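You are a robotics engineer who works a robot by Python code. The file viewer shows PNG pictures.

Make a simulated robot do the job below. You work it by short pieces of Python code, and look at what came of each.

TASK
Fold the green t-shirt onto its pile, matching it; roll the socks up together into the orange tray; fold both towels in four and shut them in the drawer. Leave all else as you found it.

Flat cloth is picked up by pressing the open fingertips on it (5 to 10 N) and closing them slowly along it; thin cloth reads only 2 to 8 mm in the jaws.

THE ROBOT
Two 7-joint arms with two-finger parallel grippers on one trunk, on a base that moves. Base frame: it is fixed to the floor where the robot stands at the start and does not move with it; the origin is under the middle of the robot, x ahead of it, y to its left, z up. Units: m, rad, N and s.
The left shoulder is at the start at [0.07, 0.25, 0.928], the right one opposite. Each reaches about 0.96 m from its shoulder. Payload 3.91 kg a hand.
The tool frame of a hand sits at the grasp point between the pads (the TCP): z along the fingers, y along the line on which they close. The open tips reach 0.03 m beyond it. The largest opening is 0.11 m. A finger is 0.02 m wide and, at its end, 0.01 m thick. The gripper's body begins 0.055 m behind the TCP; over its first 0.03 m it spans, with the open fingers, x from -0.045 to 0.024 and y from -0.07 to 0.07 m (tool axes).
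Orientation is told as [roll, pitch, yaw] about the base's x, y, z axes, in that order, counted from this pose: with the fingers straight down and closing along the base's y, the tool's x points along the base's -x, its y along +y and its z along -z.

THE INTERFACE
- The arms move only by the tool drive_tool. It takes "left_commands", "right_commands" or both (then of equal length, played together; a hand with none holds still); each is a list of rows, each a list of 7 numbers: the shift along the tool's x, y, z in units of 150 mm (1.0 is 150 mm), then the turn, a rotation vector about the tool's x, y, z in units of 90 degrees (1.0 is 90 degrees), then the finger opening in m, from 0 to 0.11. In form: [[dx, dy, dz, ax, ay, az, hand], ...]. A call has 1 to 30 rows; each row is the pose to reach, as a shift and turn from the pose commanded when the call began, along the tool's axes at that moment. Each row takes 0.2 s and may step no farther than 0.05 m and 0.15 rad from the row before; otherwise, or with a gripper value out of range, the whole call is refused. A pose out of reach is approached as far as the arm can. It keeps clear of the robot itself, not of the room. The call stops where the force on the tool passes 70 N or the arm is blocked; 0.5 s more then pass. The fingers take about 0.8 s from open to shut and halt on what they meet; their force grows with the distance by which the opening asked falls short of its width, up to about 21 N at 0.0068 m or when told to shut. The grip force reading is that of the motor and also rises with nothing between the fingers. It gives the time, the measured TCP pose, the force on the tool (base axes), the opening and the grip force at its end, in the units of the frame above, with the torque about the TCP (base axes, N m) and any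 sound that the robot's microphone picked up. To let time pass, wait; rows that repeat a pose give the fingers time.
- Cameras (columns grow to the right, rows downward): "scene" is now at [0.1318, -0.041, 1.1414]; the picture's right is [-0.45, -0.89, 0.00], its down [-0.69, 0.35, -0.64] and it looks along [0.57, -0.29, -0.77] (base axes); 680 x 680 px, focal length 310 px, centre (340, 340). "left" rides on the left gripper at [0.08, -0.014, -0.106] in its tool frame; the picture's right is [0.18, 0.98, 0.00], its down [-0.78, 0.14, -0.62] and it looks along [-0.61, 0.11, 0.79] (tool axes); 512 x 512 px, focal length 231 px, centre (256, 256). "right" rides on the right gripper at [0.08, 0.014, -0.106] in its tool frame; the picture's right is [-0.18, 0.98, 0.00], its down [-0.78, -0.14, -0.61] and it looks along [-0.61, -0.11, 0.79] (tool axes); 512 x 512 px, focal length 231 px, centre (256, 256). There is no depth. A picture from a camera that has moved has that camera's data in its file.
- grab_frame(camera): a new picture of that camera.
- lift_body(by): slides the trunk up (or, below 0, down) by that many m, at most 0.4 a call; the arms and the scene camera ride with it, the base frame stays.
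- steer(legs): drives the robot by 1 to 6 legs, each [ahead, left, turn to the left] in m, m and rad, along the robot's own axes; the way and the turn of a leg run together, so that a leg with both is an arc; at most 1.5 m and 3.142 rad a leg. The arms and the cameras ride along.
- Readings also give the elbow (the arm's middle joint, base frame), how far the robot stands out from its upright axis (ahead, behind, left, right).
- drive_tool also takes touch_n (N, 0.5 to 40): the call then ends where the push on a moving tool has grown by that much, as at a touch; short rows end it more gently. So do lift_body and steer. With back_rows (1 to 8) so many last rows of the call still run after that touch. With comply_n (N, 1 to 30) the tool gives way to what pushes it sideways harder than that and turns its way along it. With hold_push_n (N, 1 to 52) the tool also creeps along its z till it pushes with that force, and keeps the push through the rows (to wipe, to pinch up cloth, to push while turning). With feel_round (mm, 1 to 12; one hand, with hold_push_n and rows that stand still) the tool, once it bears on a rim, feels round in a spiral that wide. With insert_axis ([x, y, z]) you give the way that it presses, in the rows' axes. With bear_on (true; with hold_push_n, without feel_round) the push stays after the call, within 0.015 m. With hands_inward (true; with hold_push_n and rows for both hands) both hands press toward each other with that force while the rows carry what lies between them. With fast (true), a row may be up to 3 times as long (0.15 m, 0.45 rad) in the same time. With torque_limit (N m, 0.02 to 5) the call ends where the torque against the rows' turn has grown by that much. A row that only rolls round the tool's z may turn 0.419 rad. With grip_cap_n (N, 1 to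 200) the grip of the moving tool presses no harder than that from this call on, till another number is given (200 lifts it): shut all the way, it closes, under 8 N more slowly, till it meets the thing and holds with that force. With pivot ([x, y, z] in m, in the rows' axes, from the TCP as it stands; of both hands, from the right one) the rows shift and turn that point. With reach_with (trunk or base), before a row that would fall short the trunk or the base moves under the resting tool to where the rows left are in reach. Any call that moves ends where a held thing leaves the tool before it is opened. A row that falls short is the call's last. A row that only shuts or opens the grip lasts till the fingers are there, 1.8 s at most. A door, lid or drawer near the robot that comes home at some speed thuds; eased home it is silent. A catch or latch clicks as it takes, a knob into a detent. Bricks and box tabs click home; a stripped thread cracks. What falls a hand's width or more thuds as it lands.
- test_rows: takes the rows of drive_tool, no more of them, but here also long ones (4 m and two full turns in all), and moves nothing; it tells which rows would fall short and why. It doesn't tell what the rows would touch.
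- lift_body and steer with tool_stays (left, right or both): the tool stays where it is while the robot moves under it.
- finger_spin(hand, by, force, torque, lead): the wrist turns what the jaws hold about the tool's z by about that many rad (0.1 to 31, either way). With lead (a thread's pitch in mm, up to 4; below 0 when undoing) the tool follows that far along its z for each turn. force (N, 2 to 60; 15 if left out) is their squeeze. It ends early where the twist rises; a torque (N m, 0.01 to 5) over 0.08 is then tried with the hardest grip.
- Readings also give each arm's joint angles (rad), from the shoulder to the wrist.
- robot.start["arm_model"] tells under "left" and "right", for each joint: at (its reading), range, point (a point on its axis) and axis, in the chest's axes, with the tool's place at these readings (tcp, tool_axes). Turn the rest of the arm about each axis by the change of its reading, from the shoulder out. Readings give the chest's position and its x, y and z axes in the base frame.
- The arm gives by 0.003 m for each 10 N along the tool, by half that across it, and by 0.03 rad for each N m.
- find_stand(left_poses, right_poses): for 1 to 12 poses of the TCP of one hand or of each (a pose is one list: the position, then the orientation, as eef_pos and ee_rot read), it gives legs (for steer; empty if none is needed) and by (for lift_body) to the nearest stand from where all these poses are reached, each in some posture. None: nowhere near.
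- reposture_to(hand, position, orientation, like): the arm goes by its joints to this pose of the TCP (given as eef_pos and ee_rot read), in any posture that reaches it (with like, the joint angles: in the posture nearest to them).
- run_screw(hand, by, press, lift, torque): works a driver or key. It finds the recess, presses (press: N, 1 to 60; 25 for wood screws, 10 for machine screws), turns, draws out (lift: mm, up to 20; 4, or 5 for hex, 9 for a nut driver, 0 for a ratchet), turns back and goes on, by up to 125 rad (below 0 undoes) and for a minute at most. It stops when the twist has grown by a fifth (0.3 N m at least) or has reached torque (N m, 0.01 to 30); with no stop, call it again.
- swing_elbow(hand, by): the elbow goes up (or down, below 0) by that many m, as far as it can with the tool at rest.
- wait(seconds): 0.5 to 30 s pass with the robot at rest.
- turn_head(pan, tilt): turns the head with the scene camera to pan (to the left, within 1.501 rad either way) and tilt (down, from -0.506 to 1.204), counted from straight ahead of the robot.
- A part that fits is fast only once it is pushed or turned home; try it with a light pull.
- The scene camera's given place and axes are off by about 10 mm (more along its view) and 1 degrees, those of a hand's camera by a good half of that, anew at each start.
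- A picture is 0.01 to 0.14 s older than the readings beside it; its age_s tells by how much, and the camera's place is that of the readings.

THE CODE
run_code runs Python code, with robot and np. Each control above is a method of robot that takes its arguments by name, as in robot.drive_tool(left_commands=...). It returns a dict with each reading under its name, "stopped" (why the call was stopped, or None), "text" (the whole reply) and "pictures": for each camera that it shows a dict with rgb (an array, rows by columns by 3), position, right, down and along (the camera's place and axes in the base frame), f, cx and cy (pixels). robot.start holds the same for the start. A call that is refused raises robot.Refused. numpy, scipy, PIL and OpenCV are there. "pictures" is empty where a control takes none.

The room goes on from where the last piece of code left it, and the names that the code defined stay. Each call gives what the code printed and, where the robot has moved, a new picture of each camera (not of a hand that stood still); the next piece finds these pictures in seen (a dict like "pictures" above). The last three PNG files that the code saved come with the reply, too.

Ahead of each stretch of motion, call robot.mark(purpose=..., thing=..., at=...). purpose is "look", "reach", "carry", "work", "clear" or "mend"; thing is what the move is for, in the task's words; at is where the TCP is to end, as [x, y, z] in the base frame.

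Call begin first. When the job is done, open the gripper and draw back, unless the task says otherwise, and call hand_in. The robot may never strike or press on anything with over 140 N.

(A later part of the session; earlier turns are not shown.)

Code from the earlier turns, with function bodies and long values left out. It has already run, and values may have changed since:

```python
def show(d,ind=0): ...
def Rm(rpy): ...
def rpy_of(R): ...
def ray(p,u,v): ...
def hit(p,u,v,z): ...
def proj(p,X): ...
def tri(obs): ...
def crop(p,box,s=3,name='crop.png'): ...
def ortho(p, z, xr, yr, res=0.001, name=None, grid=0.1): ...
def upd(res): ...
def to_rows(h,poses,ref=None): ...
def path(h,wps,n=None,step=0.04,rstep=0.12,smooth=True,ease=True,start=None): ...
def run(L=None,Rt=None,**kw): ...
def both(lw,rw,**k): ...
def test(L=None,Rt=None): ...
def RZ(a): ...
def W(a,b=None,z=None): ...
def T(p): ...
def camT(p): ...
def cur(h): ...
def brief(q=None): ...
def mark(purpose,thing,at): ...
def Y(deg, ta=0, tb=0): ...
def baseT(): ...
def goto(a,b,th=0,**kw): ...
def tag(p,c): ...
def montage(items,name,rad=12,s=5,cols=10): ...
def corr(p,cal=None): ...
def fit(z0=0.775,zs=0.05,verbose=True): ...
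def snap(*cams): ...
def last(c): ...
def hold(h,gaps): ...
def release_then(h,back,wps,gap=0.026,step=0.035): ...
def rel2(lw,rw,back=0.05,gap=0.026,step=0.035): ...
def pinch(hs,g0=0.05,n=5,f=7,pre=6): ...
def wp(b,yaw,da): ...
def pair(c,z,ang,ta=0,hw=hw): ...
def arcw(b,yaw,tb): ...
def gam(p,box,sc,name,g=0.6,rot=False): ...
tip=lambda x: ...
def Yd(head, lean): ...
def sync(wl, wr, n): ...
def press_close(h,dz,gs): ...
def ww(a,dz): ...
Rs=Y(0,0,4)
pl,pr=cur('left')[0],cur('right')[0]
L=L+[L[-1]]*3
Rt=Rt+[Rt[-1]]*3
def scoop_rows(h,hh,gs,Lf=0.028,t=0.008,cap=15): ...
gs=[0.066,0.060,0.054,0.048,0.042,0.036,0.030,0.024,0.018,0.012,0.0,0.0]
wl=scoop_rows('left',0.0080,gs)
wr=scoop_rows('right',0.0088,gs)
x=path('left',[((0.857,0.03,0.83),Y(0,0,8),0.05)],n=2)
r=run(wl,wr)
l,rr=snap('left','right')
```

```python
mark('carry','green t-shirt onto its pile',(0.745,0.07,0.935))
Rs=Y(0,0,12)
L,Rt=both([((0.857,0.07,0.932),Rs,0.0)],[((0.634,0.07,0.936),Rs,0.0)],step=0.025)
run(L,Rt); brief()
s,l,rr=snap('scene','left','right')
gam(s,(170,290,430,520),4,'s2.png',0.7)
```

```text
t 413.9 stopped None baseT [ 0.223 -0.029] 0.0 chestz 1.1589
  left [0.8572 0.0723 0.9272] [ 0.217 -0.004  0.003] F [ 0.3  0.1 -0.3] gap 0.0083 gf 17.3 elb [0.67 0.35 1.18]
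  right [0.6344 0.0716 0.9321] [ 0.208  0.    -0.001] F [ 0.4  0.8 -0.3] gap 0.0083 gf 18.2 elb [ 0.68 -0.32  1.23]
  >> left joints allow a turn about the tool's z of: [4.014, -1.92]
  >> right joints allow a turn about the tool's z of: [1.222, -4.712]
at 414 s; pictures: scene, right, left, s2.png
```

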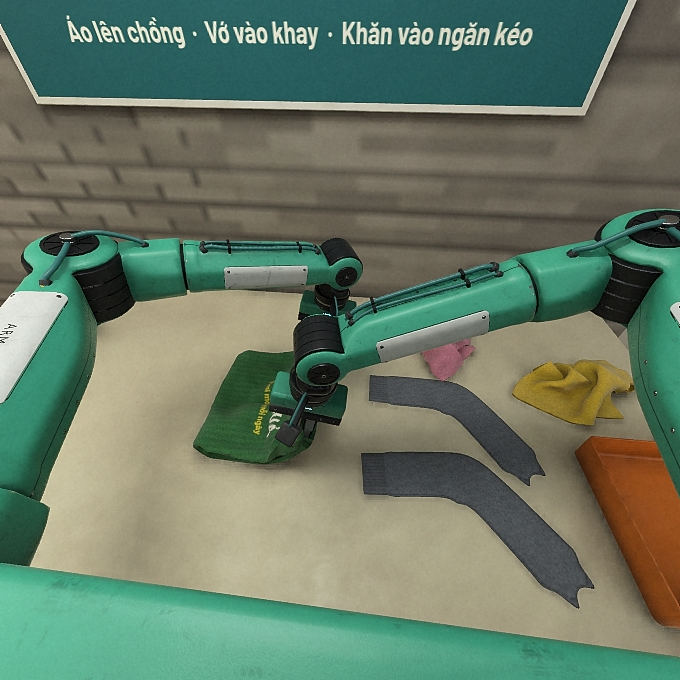

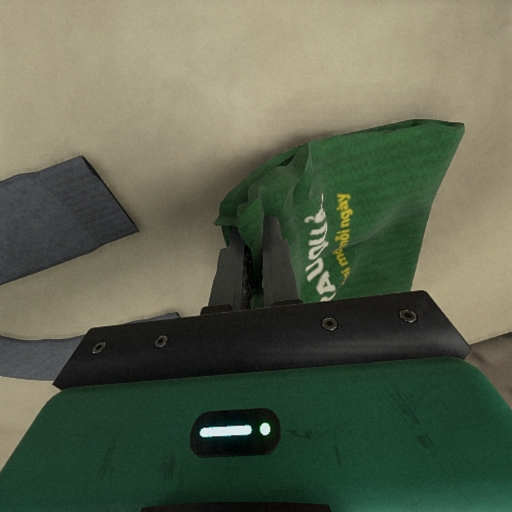

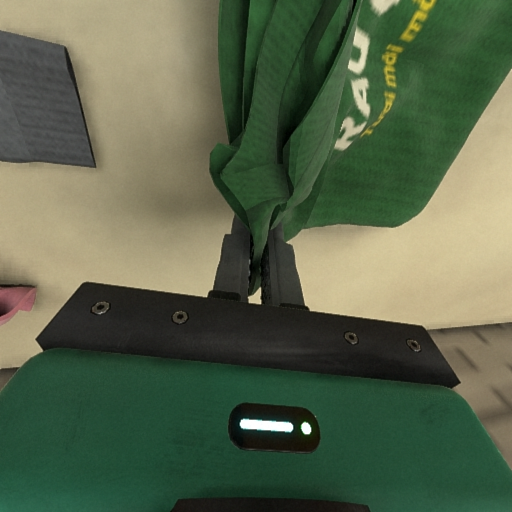

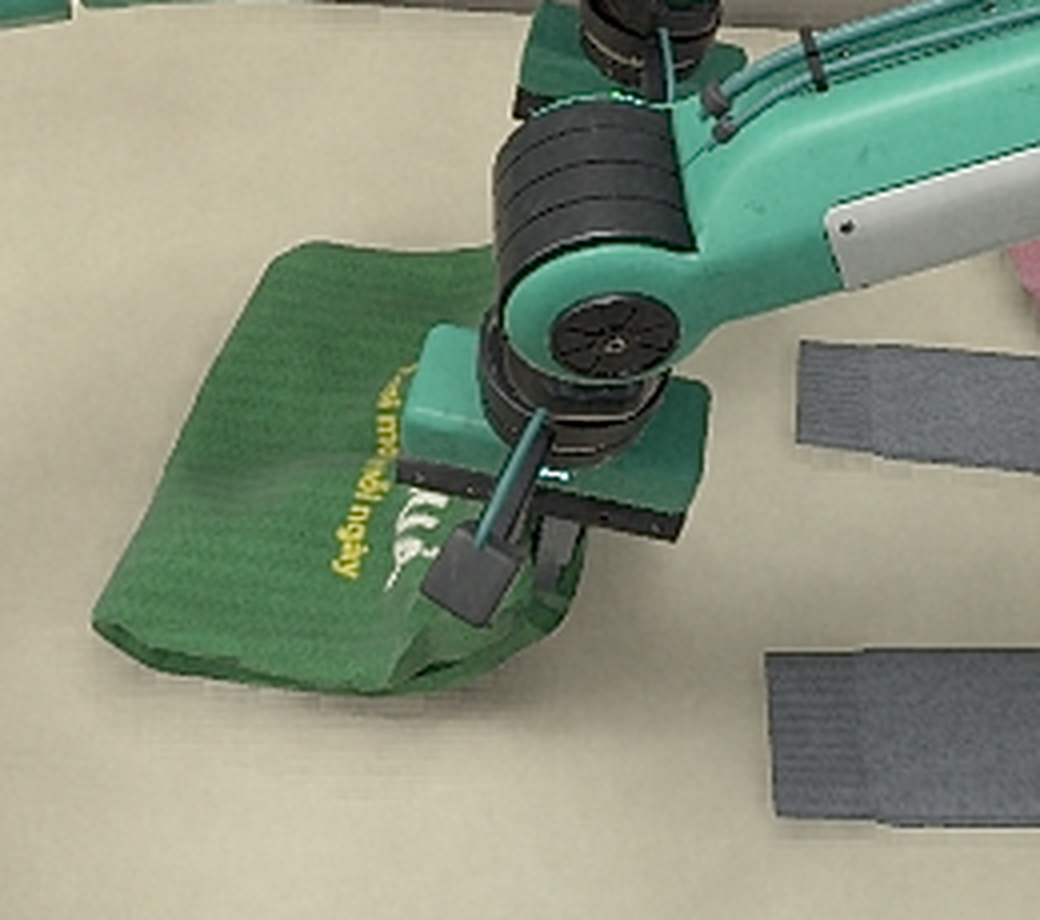

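```python
def Rz3(d):
    c,s_=np.cos(np.radians(d)),np.sin(np.radians(d)); return np.array([[c,-s_,0],[s_,c,0],[0,0,1]])
HW=0.1114
def pp(c,z,ang,lean,g=0.0,hw=None,dz=0.004):
    hw=HW if hw is None else hw
    u=np.array([np.cos(np.radians(ang)),np.sin(np.radians(ang))])
    R=Rz3(ang)@Y(0,0,lean)
    c=np.array(c,float)
    return (np.r_[c+hw*u,z],R,g),(np.r_[c-hw*u,z+dz],R,g)
def interp(keys,n,ease=True):
    keys=np.array(keys,float)
    from scipy.interpolate import PchipInterpolator
    t=keys[:,0]; f=PchipInterpolator(t,keys[:,1:])
    u=np.arange(1,n+1)/n
    if ease: u=0.5*u+0.5*(0.5-0.5*np.cos(np.pi*u))
    return f(t[0]+u*(t[-1]-t[0]))
# t, a, b, z, ang, lean
K=interp([(0,0.7458,0.072,0.928,0,12),(0.22,0.742,0.15,1.06,0,5),(0.40,0.73,0.17,1.15,8,0),(0.7,0.69,0.15,1.185,50,0),(1,0.645,0.14,1.19,83,0)],26)
LL=[pp(k[:2],k[2],k[3],k[4]) for k in K]
L=[x[0] for x in LL]; Rt=[x[1] for x in LL]
q=test(L,Rt); print(q['text'][:1200])
```

```text
every row is in reach
every row is in reach
at 414 s; pictures: scene
```

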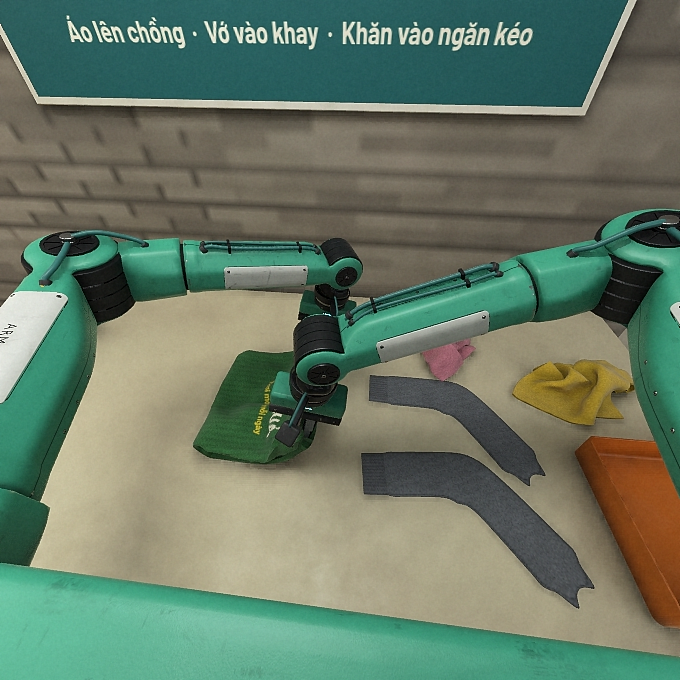

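```python
mark('carry','green t-shirt onto its pile',(0.625,0.898,1.19))
K=interp([(0,0.7458,0.072,0.928,0,12),(0.22,0.742,0.15,1.06,0,5),(0.40,0.73,0.165,1.15,8,0),(0.7,0.69,0.14,1.185,50,0),(1,0.65,0.12,1.19,82,0)],26)
LL=[pp(k[:2],k[2],k[3],k[4]) for k in K]
L=[x[0] for x in LL]; Rt=[x[1] for x in LL]
run(L,Rt); brief()
s,l,rr=snap('scene','left','right')
```

```text
t 420.7 stopped None baseT [ 0.223 -0.029] 0.0 chestz 1.1619
  left [0.6649 0.2312 1.1899] [0.002 0.007 1.431] F [ 0.3 -0.3 -0.4] gap 0.0079 gf 17.2 elb [0.49 0.55 1.28]
  right [0.6343 0.0108 1.1941] [0.    0.004 1.432] F [ 0.4  0.5 -0.3] gap 0.0079 gf 17.8 elb [ 0.66 -0.35  1.31]
  >> left joints allow a turn about the tool's z of: [5.585, -0.524]
  >> right joints allow a turn about the tool's z of: [3.316, -3.316]
at 421 s; pictures: scene, right, left
```

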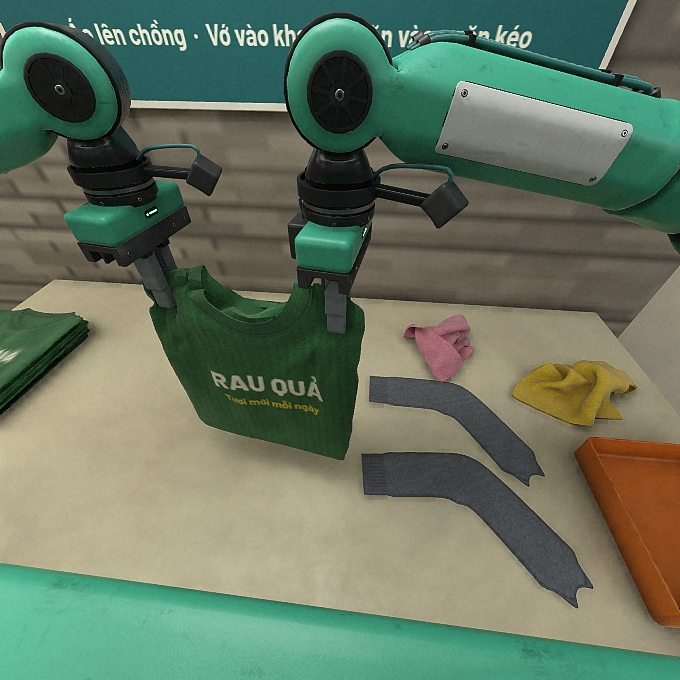

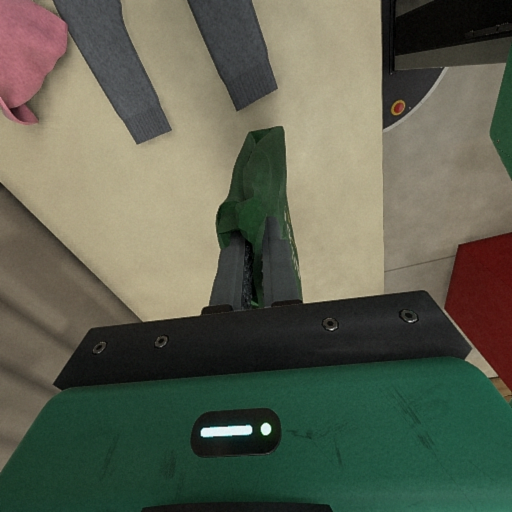

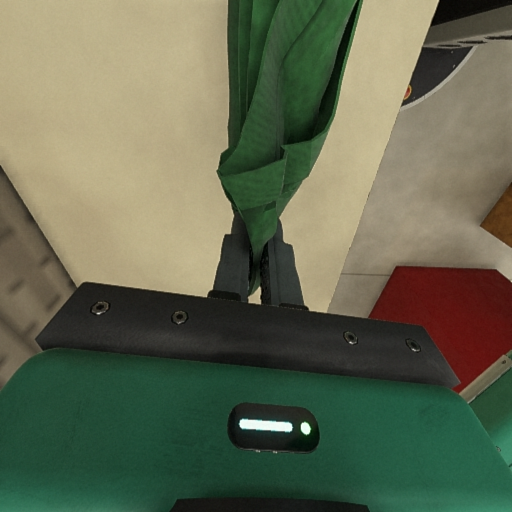

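```python
def hitplane(p,u,v,P0,n):
    o=np.array(hit(p,u,v,0.8)); o2=np.array(hit(p,u,v,0.9)); d=o2-o
    t=np.dot(np.array(P0)-o,n)/np.dot(d,n); return o+t*d
pl,pr=cur('left')[0],cur('right')[0]
u_=(pl-pr); u_[2]=0; u_/=np.linalg.norm(u_); n_=np.array([u_[1],-u_[0],0]); c_=(pl+pr)/2
for nm,(u,v) in [('BL',(201,421)),('BR',(344,459)),('ML',(172,370)),('MR',(358,380)),('TL',(147,295)),('TR',(364,310))]:
    X=hitplane(s,u,v,c_-0.01*n_,n_); print(nm,np.round(X,3),'along',round(np.dot(X-c_,u_),3))
zb=min(hitplane(s,201,421,c_,n_)[2],hitplane(s,344,459,c_,n_)[2])
print(zb)
```

```text
BL [0.663 0.289 0.862] along 0.168
BR [ 0.623 -0.002  0.846] along -0.125
ML [0.663 0.289 1.017] along 0.169
MR [ 0.62  -0.017  1.084] along -0.141
TL [0.659 0.261 1.172] along 0.14
TR [ 0.62  -0.018  1.202] along -0.141
0.8245099358195697
at 421 s; pictures: none, as the robot has not moved
```

```python
print(tri([(s,344,459),(rr,284,127)]))
print(tri([(s,344,459),(rr,268,128)]))
gam(rr,(190,100,330,260),6,'r2.png',0.6)
gam(s,(130,240,390,480),4,'s2.png',0.7)
```

```text
(array([ 0.58970756, -0.00351447,  0.91575111]), [array([-0., -0.]), array([-0., -0.])])
(array([ 0.61248405, -0.00206214,  0.86750617]), [array([-0.1, -0. ]), array([-0. , -0.1])])
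at 421 s; pictures: r2.png, s2.png
```

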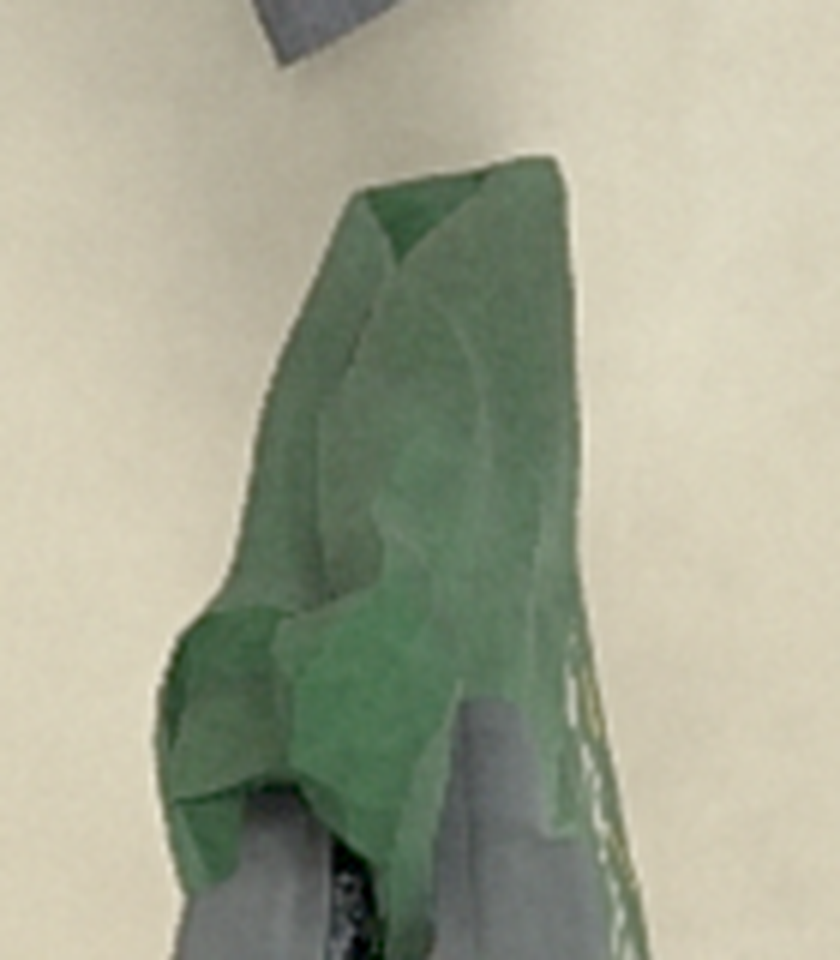

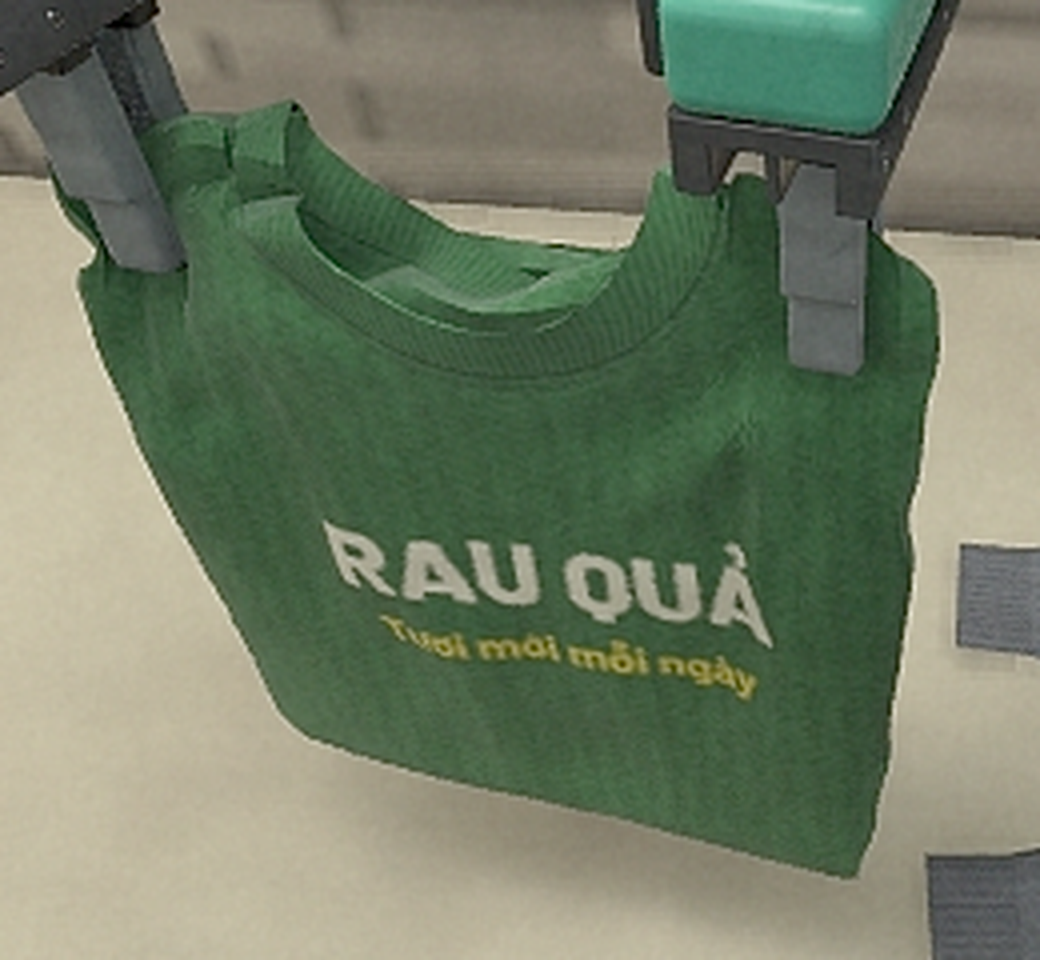

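```python
mark('carry','green t-shirt onto its pile',(0.625,0.898,1.19))
goto(0.215,0.70,0.12); brief()
upd(robot.turn_head(pan=0.22,tilt=0.75))
s,l,rr=snap('scene','left','right')
ortho(s,0.855,(0.5,1.1),(0.6,1.15),0.0007,'o.png',0.05)
```

```text
t 425.4 stopped None baseT [0.215 0.691] 0.121 chestz 1.1619
  left [0.6228 1.0079 1.1885] [0.002 0.009 1.551] F [ 0.2  0.2 -0.4] gap 0.0079 gf 17.0 elb [0.41 1.3  1.28]
  right [0.6188 0.785  1.1945] [-0.     0.006  1.553] F [-0.1  0.5 -0.7] gap 0.0079 gf 17.3 elb [0.68 0.43 1.31]
at 427 s; pictures: scene, right, left, o.png
```

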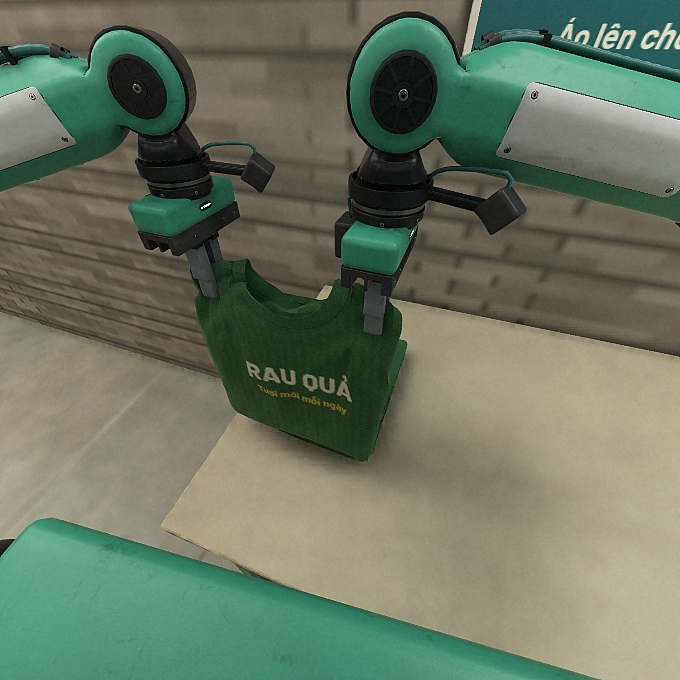

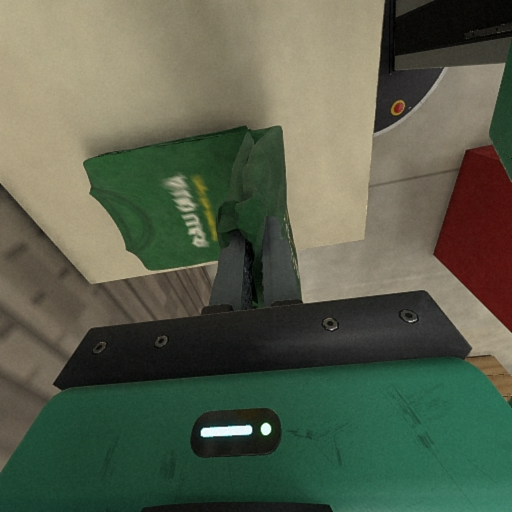

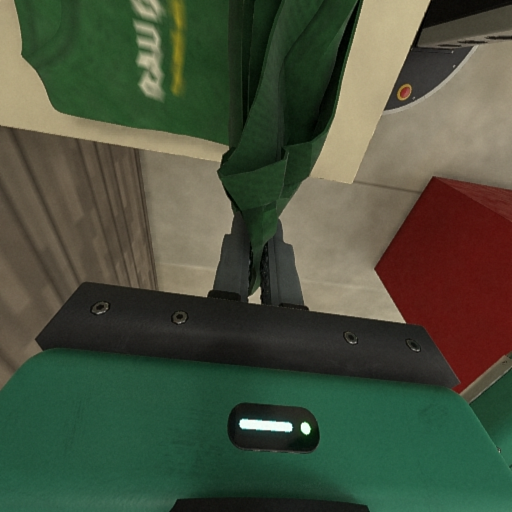

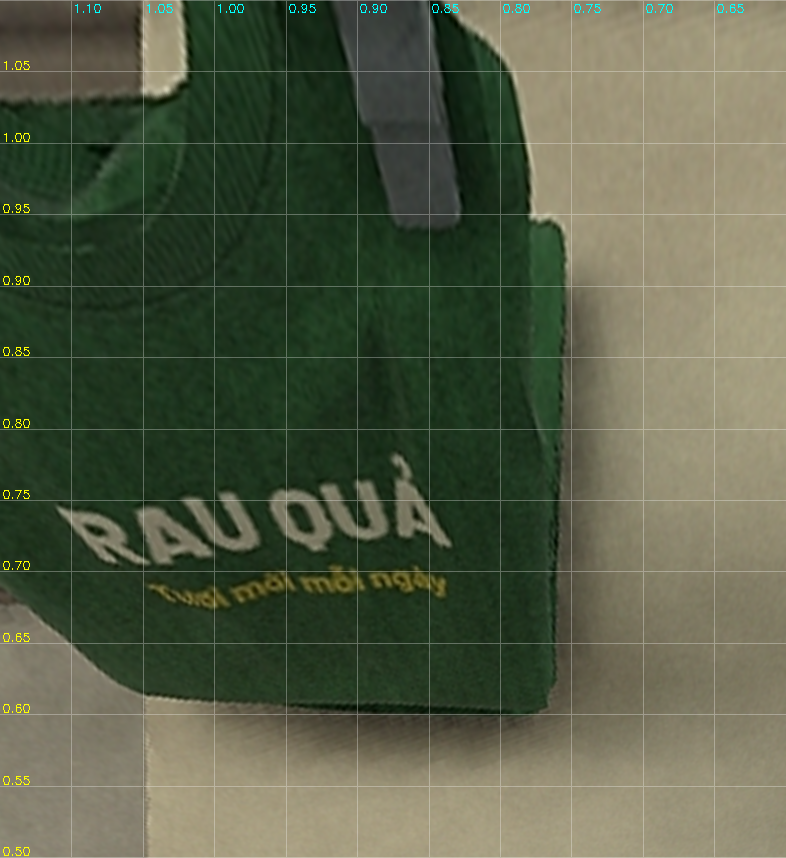

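```python
ortho(rr,0.855,(0.55,1.05),(0.7,1.12),0.0006,'or.png',0.05)
ortho(l,0.855,(0.55,1.05),(0.7,1.12),0.0006,'ol.png',0.05)
for nm,(u,v) in [('far right',(85,162)),('near right',(247,128)),('far left',(150,270))]:
    print(nm,np.round(hit(rr,u,v,0.855),3))
for nm,(u,v) in [('far left',(56,110)),('left edge',(226,144))]:
    print(nm,np.round(hit(l,u,v,0.855),3))
print(tri([(s,367,459),(rr,282,126)]))
print(hit(s,237,411,0.915),hit(s,367,459,0.915))
```

```text
far right [0.938 0.759 0.855]
near right [0.633 0.763 0.855]
far left [0.945 1.027 0.855]
far left [0.944 1.023 0.855]
left edge [0.668 1.029 0.855]
(array([0.57882909, 0.76359676, 0.91609491]), [array([0.8, 0.4]), array([-0. ,  1.1])])
[0.58661898 1.01685168 0.915     ] [0.57967738 0.76503345 0.915     ]
at 427 s; pictures: or.png, ol.png
```

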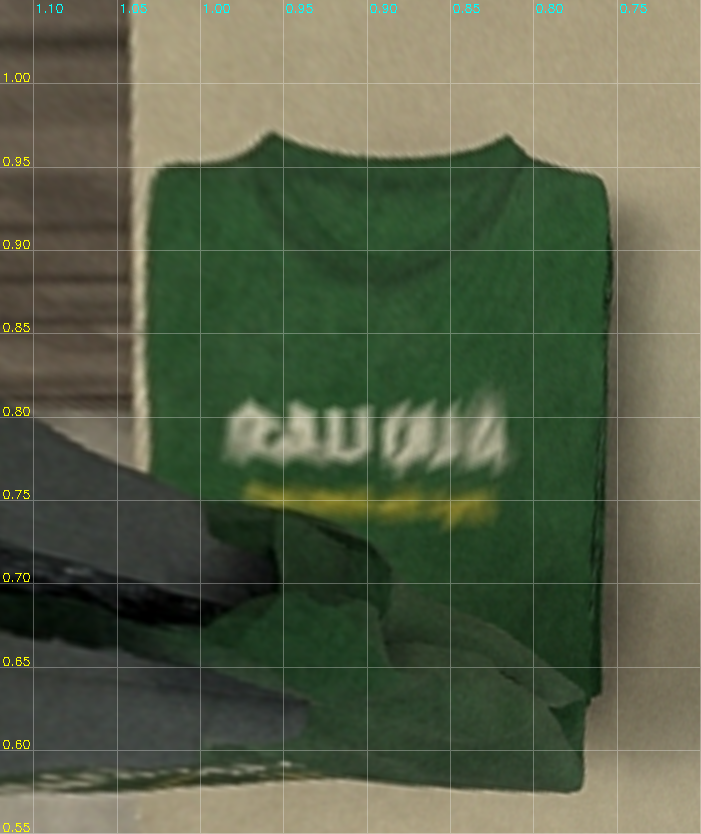

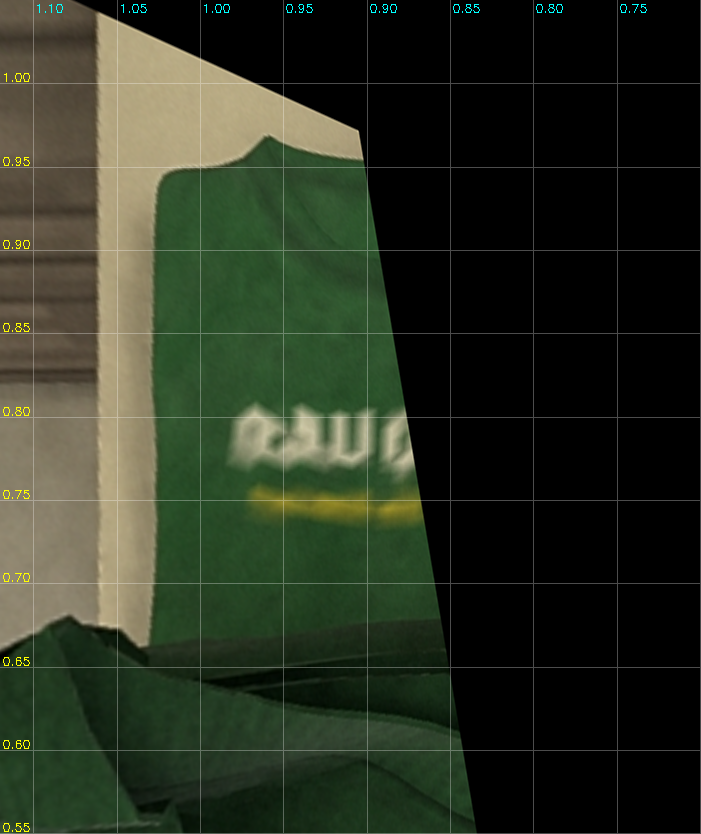

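```python
mark('carry','green t-shirt onto its pile',(0.895,0.892,0.90))
K=interp([(0,0.6208,0.8965,1.189,89,0),(0.16,0.645,0.893,1.145,89,2),(0.30,0.685,0.892,1.10,89,6),(0.65,0.795,0.891,0.995,89,12),(1,0.893,0.890,0.902,89,14)],26)
LL=[pp(k[:2],k[2],k[3],k[4]) for k in K]
L=[x[0] for x in LL]; Rt=[x[1] for x in LL]
q=test(L,Rt); print(q['text'][:800])
if q['text'].count('every row')==2:
    run(L,Rt); brief()
    s,l,rr=snap('scene','left','right')
    ortho(s,0.87,(0.55,1.05),(0.7,1.12),0.0006,'o.png',0.05)
```

```text
every row is in reach
every row is in reach
at 427 s; pictures: scene
```

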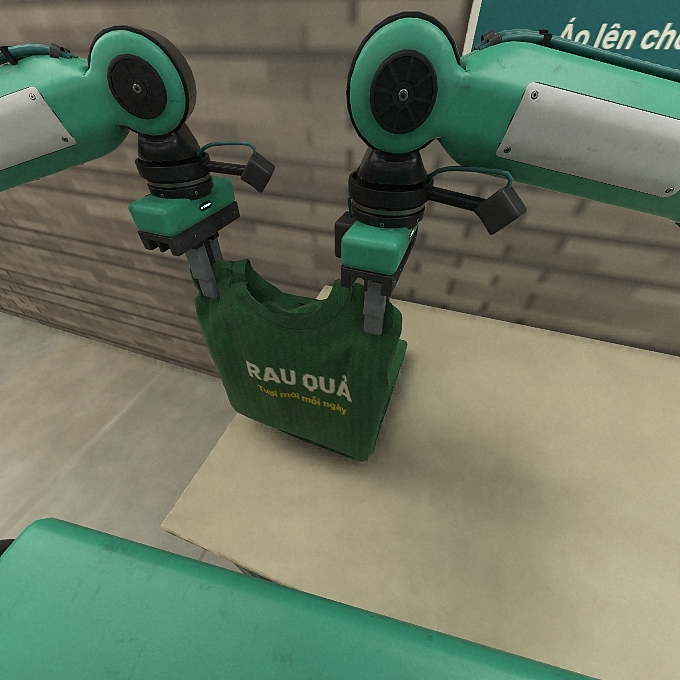

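```python
run(L,Rt); brief()
s,l,rr=snap('scene','left','right')
ortho(s,0.87,(0.55,1.05),(0.7,1.12),0.0006,'o.png',0.05)
```

```text
t 432.6 stopped None baseT [0.215 0.691] 0.121 chestz 1.1634
  left [0.894  1.0015 0.9027] [0.242 0.003 1.556] F [-0.5  0.1  1.3] gap 0.0083 gf 17.3 elb [0.6  1.15 1.16]
  right [0.8904 0.7793 0.906 ] [0.239 0.002 1.551] F [-1.1  0.8  0.9] gap 0.0079 gf 18.1 elb [0.71 0.48 1.13]
  >> left joints allow a turn about the tool's z of: [4.887, -1.047]
  >> right joints allow a turn about the tool's z of: [3.665, -2.269]
at 433 s; pictures: scene, right, left, o.png
```

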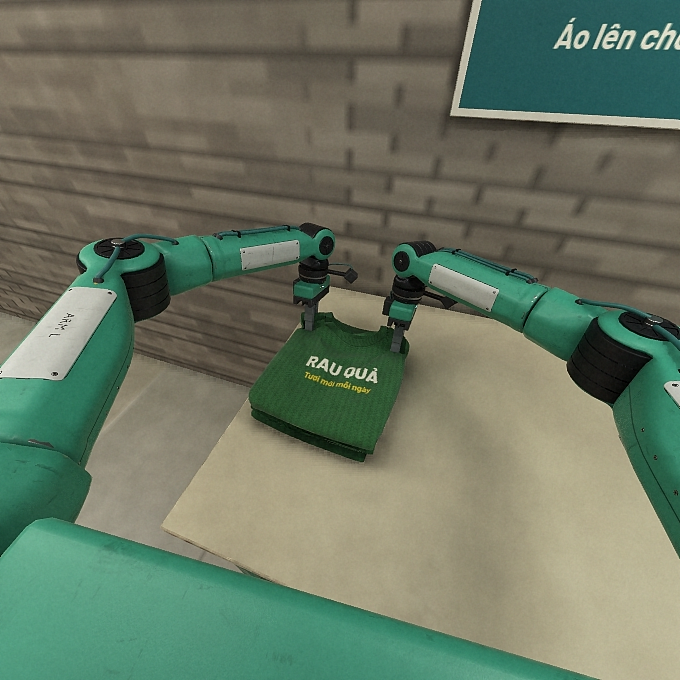

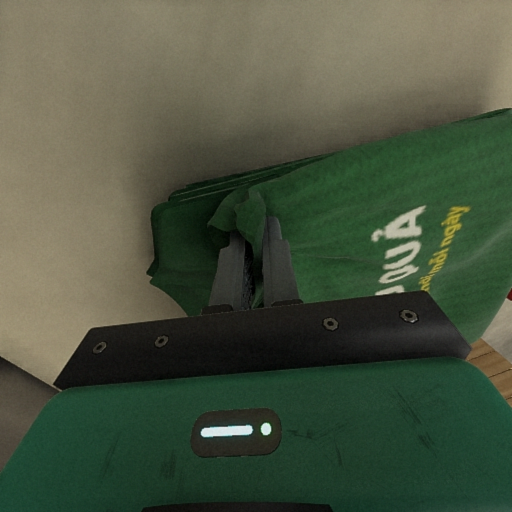

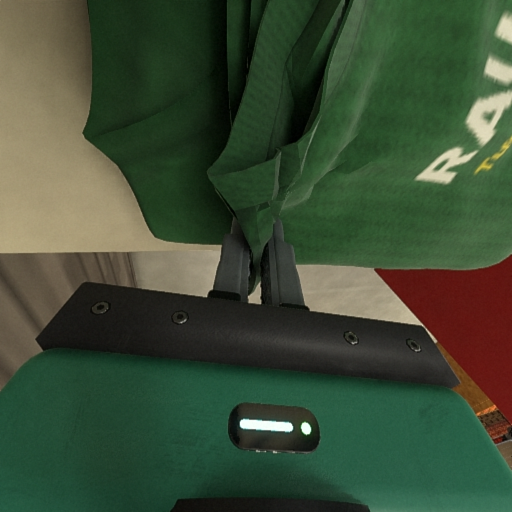

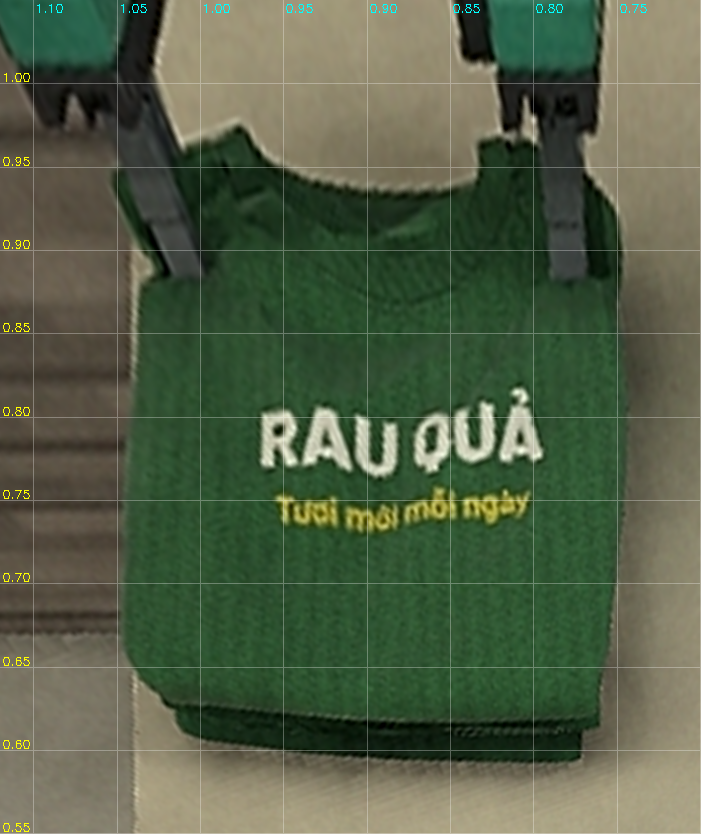

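```python
mark('clear','green t-shirt',(0.95,0.89,0.99))
def open_inner(h,gs,leans,ang,dz,Lf=0.028):
    p,R,g=cur(h); inner=p+g/2*R[:,1]+Lf*R[:,2]; out=[]
    for gg,le,z in zip(gs,leans,dz):
        Rn=Rz3(ang)@Y(0,0,le)
        out.append((inner+[0,0,z]-gg/2*Rn[:,1]-Lf*Rn[:,2],Rn,gg))
    return out
gs=[0.02,0.035,0.05,0.062]; le=[13,11,9,8]; dz=[0,0.001,0.002,0.004]
run(open_inner('left',gs,le,89,dz),open_inner('right',gs,le,89,dz)); brief()
s,l,rr=snap('scene','left','right')
gam(s,(230,260,440,480),4,'s2.png',0.7)
```

```text
t 434.8 stopped None baseT [0.215 0.691] 0.121 chestz 1.1633
  left [0.9193 1.0019 0.9025] [ 0.149 -0.002  1.547] F [0.2 0.5 0.4] gap 0.0616 gf 0.0 elb [0.61 1.14 1.16]
  right [0.9158 0.7783 0.9069] [ 0.145 -0.003  1.556] F [-0.2  0.4  0.3] gap 0.0616 gf 0.1 elb [0.71 0.48 1.13]
  >> left joints allow a turn about the tool's z of: [4.887, -1.047]
  >> right joints allow a turn about the tool's z of: [3.665, -2.269]
at 435 s; pictures: scene, right, left, s2.png
```

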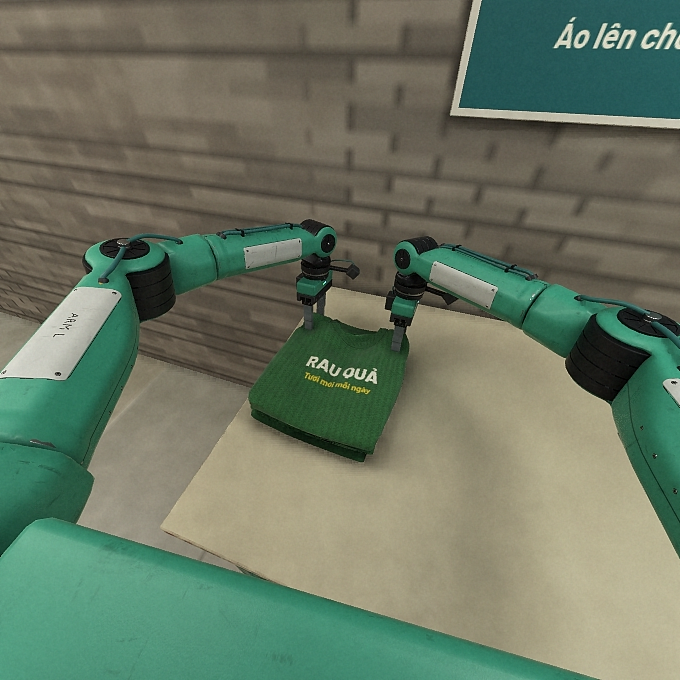

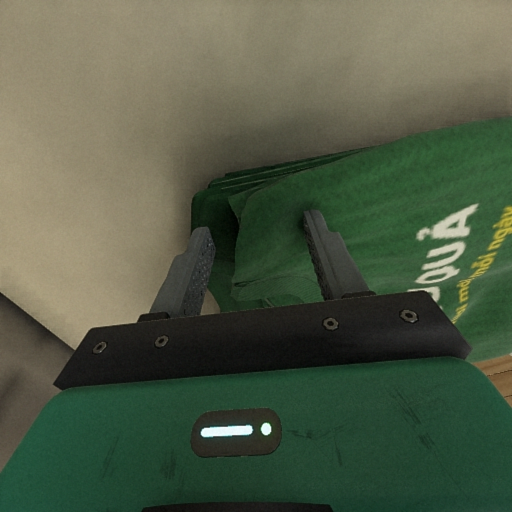

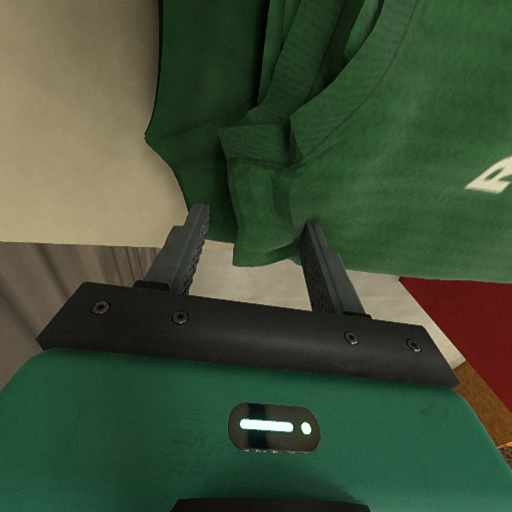

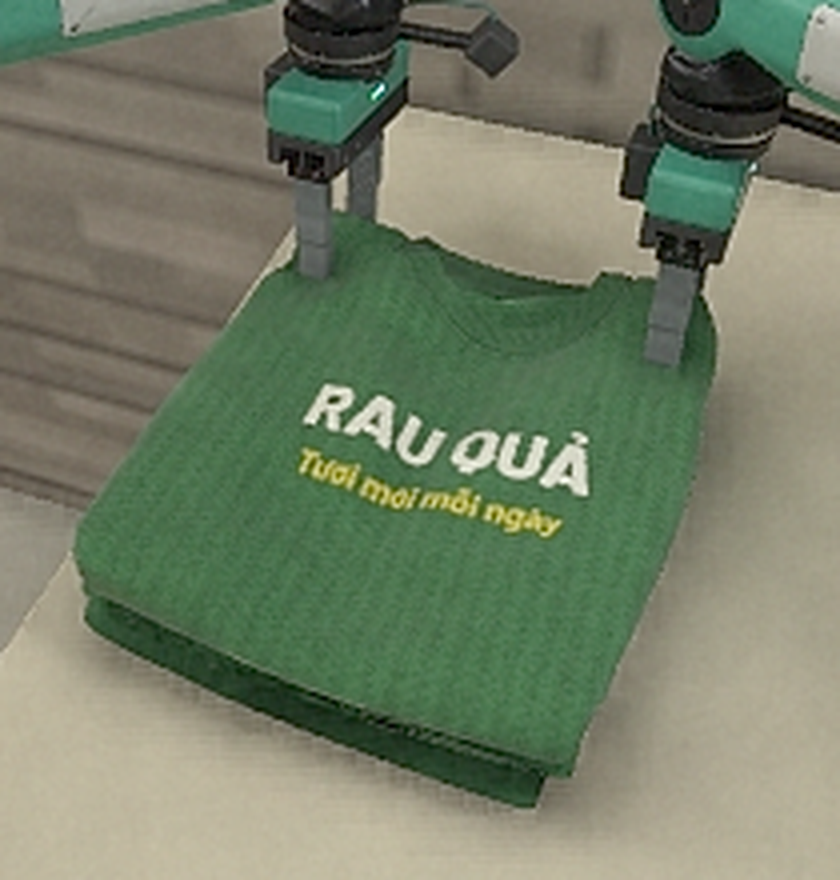

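```python
mark('clear','green t-shirt',(0.86,0.89,1.06))
wl=[((0.922,1.002,0.96),Y(89,-4,0),0.06),((0.85,1.01,1.06),Y(75),0.06)]
wr=[((0.918,0.778,0.965),Y(89,-4,0),0.06),((0.84,0.72,1.06),Y(75),0.06)]
L,Rt=both(wl,wr,step=0.035)
run(L,Rt); brief()
s,l,rr=snap('scene','left','right')
ortho(s,0.875,(0.55,1.05),(0.7,1.12),0.0006,'o.png',0.05)
ortho(rr,0.875,(0.55,1.05),(0.7,1.12),0.0006,'or.png',0.05)
ortho(l,0.875,(0.55,1.05),(0.7,1.12),0.0006,'ol.png',0.05)
```

```text
t 436.6 stopped None baseT [0.215 0.691] 0.121 chestz 1.1609
  left [0.8485 1.0094 1.06  ] [-0.007 -0.004  1.312] F [ 0.2  0.4 -0.5] gap 0.0616 gf 0.0 elb [0.54 1.22 1.24]
  right [0.8399 0.7207 1.0595] [0.    0.002 1.305] F [0.1 0.3 0.2] gap 0.0616 gf 0.1 elb [0.7  0.37 1.22]
  >> left joints allow a turn about the tool's z of: [4.887, -1.047]
  >> right joints allow a turn about the tool's z of: [3.142, -2.793]
at 437 s; pictures: scene, right, left, o.png, or.png, ol.png
```

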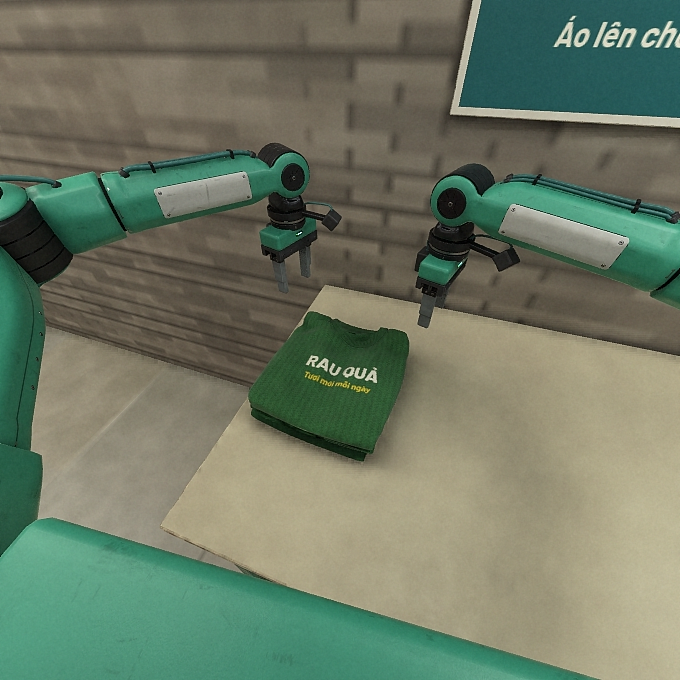

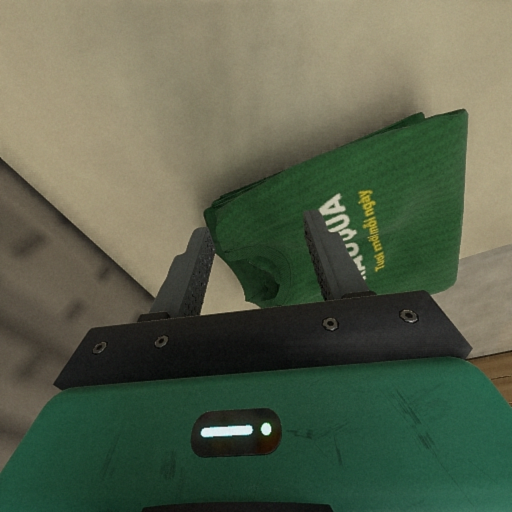

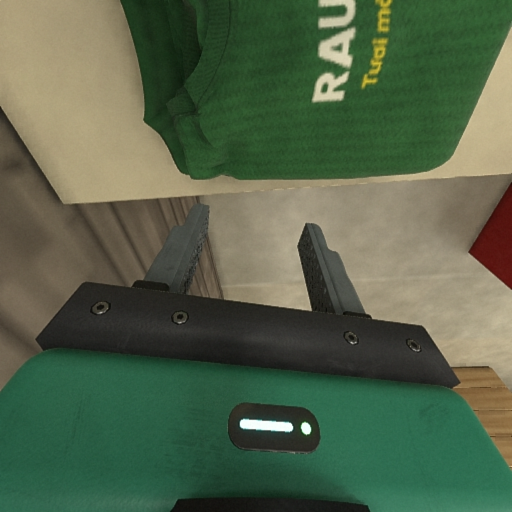

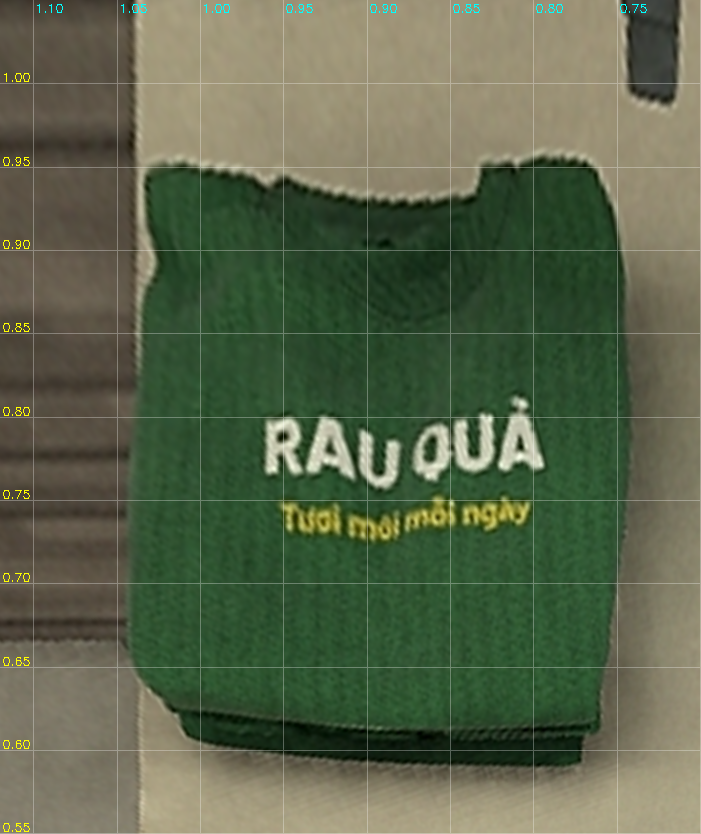

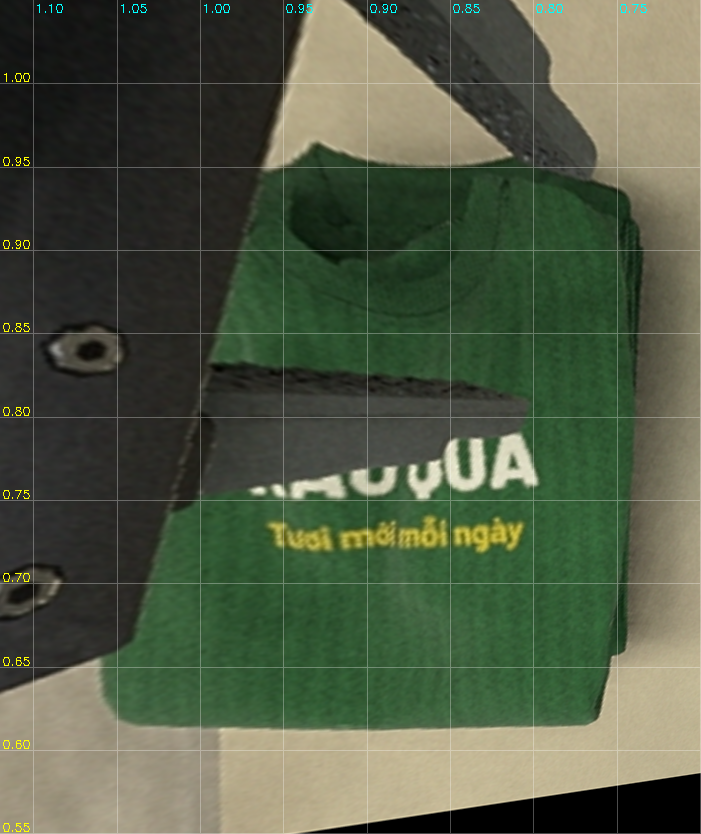

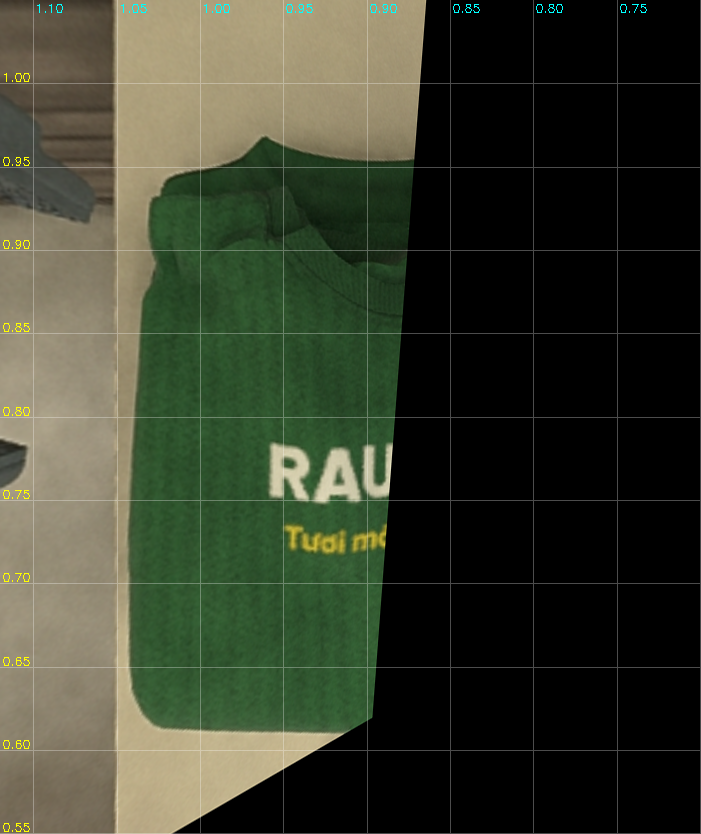

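```python
mark('reach','socks',(0.80,-0.15,1.06))
goto(0.15,-0.20,0.0); brief()
upd(robot.turn_head(pan=0.0,tilt=0.9))
s,l,rr=snap('scene','left','right')
ortho(s,0.803,(0.38,1.2),(-0.8,0.1),0.0009,'o.png',0.05)
```

```text
t 441.3 stopped None baseT [ 0.153 -0.173] 0.009 chestz 1.161
  left [0.8158 0.0663 1.0595] [-0.007 -0.002  1.198] F [0.7 0.4 0.1] gap 0.0616 gf 0.0 elb [0.53 0.31 1.24]
  right [ 0.7748 -0.2192  1.0601] [0.002 0.004 1.193] F [-0.1  0.4  0.2] gap 0.0616 gf 0.0 elb [ 0.6  -0.55  1.22]
at 442 s; pictures: scene, right, left, o.png
```

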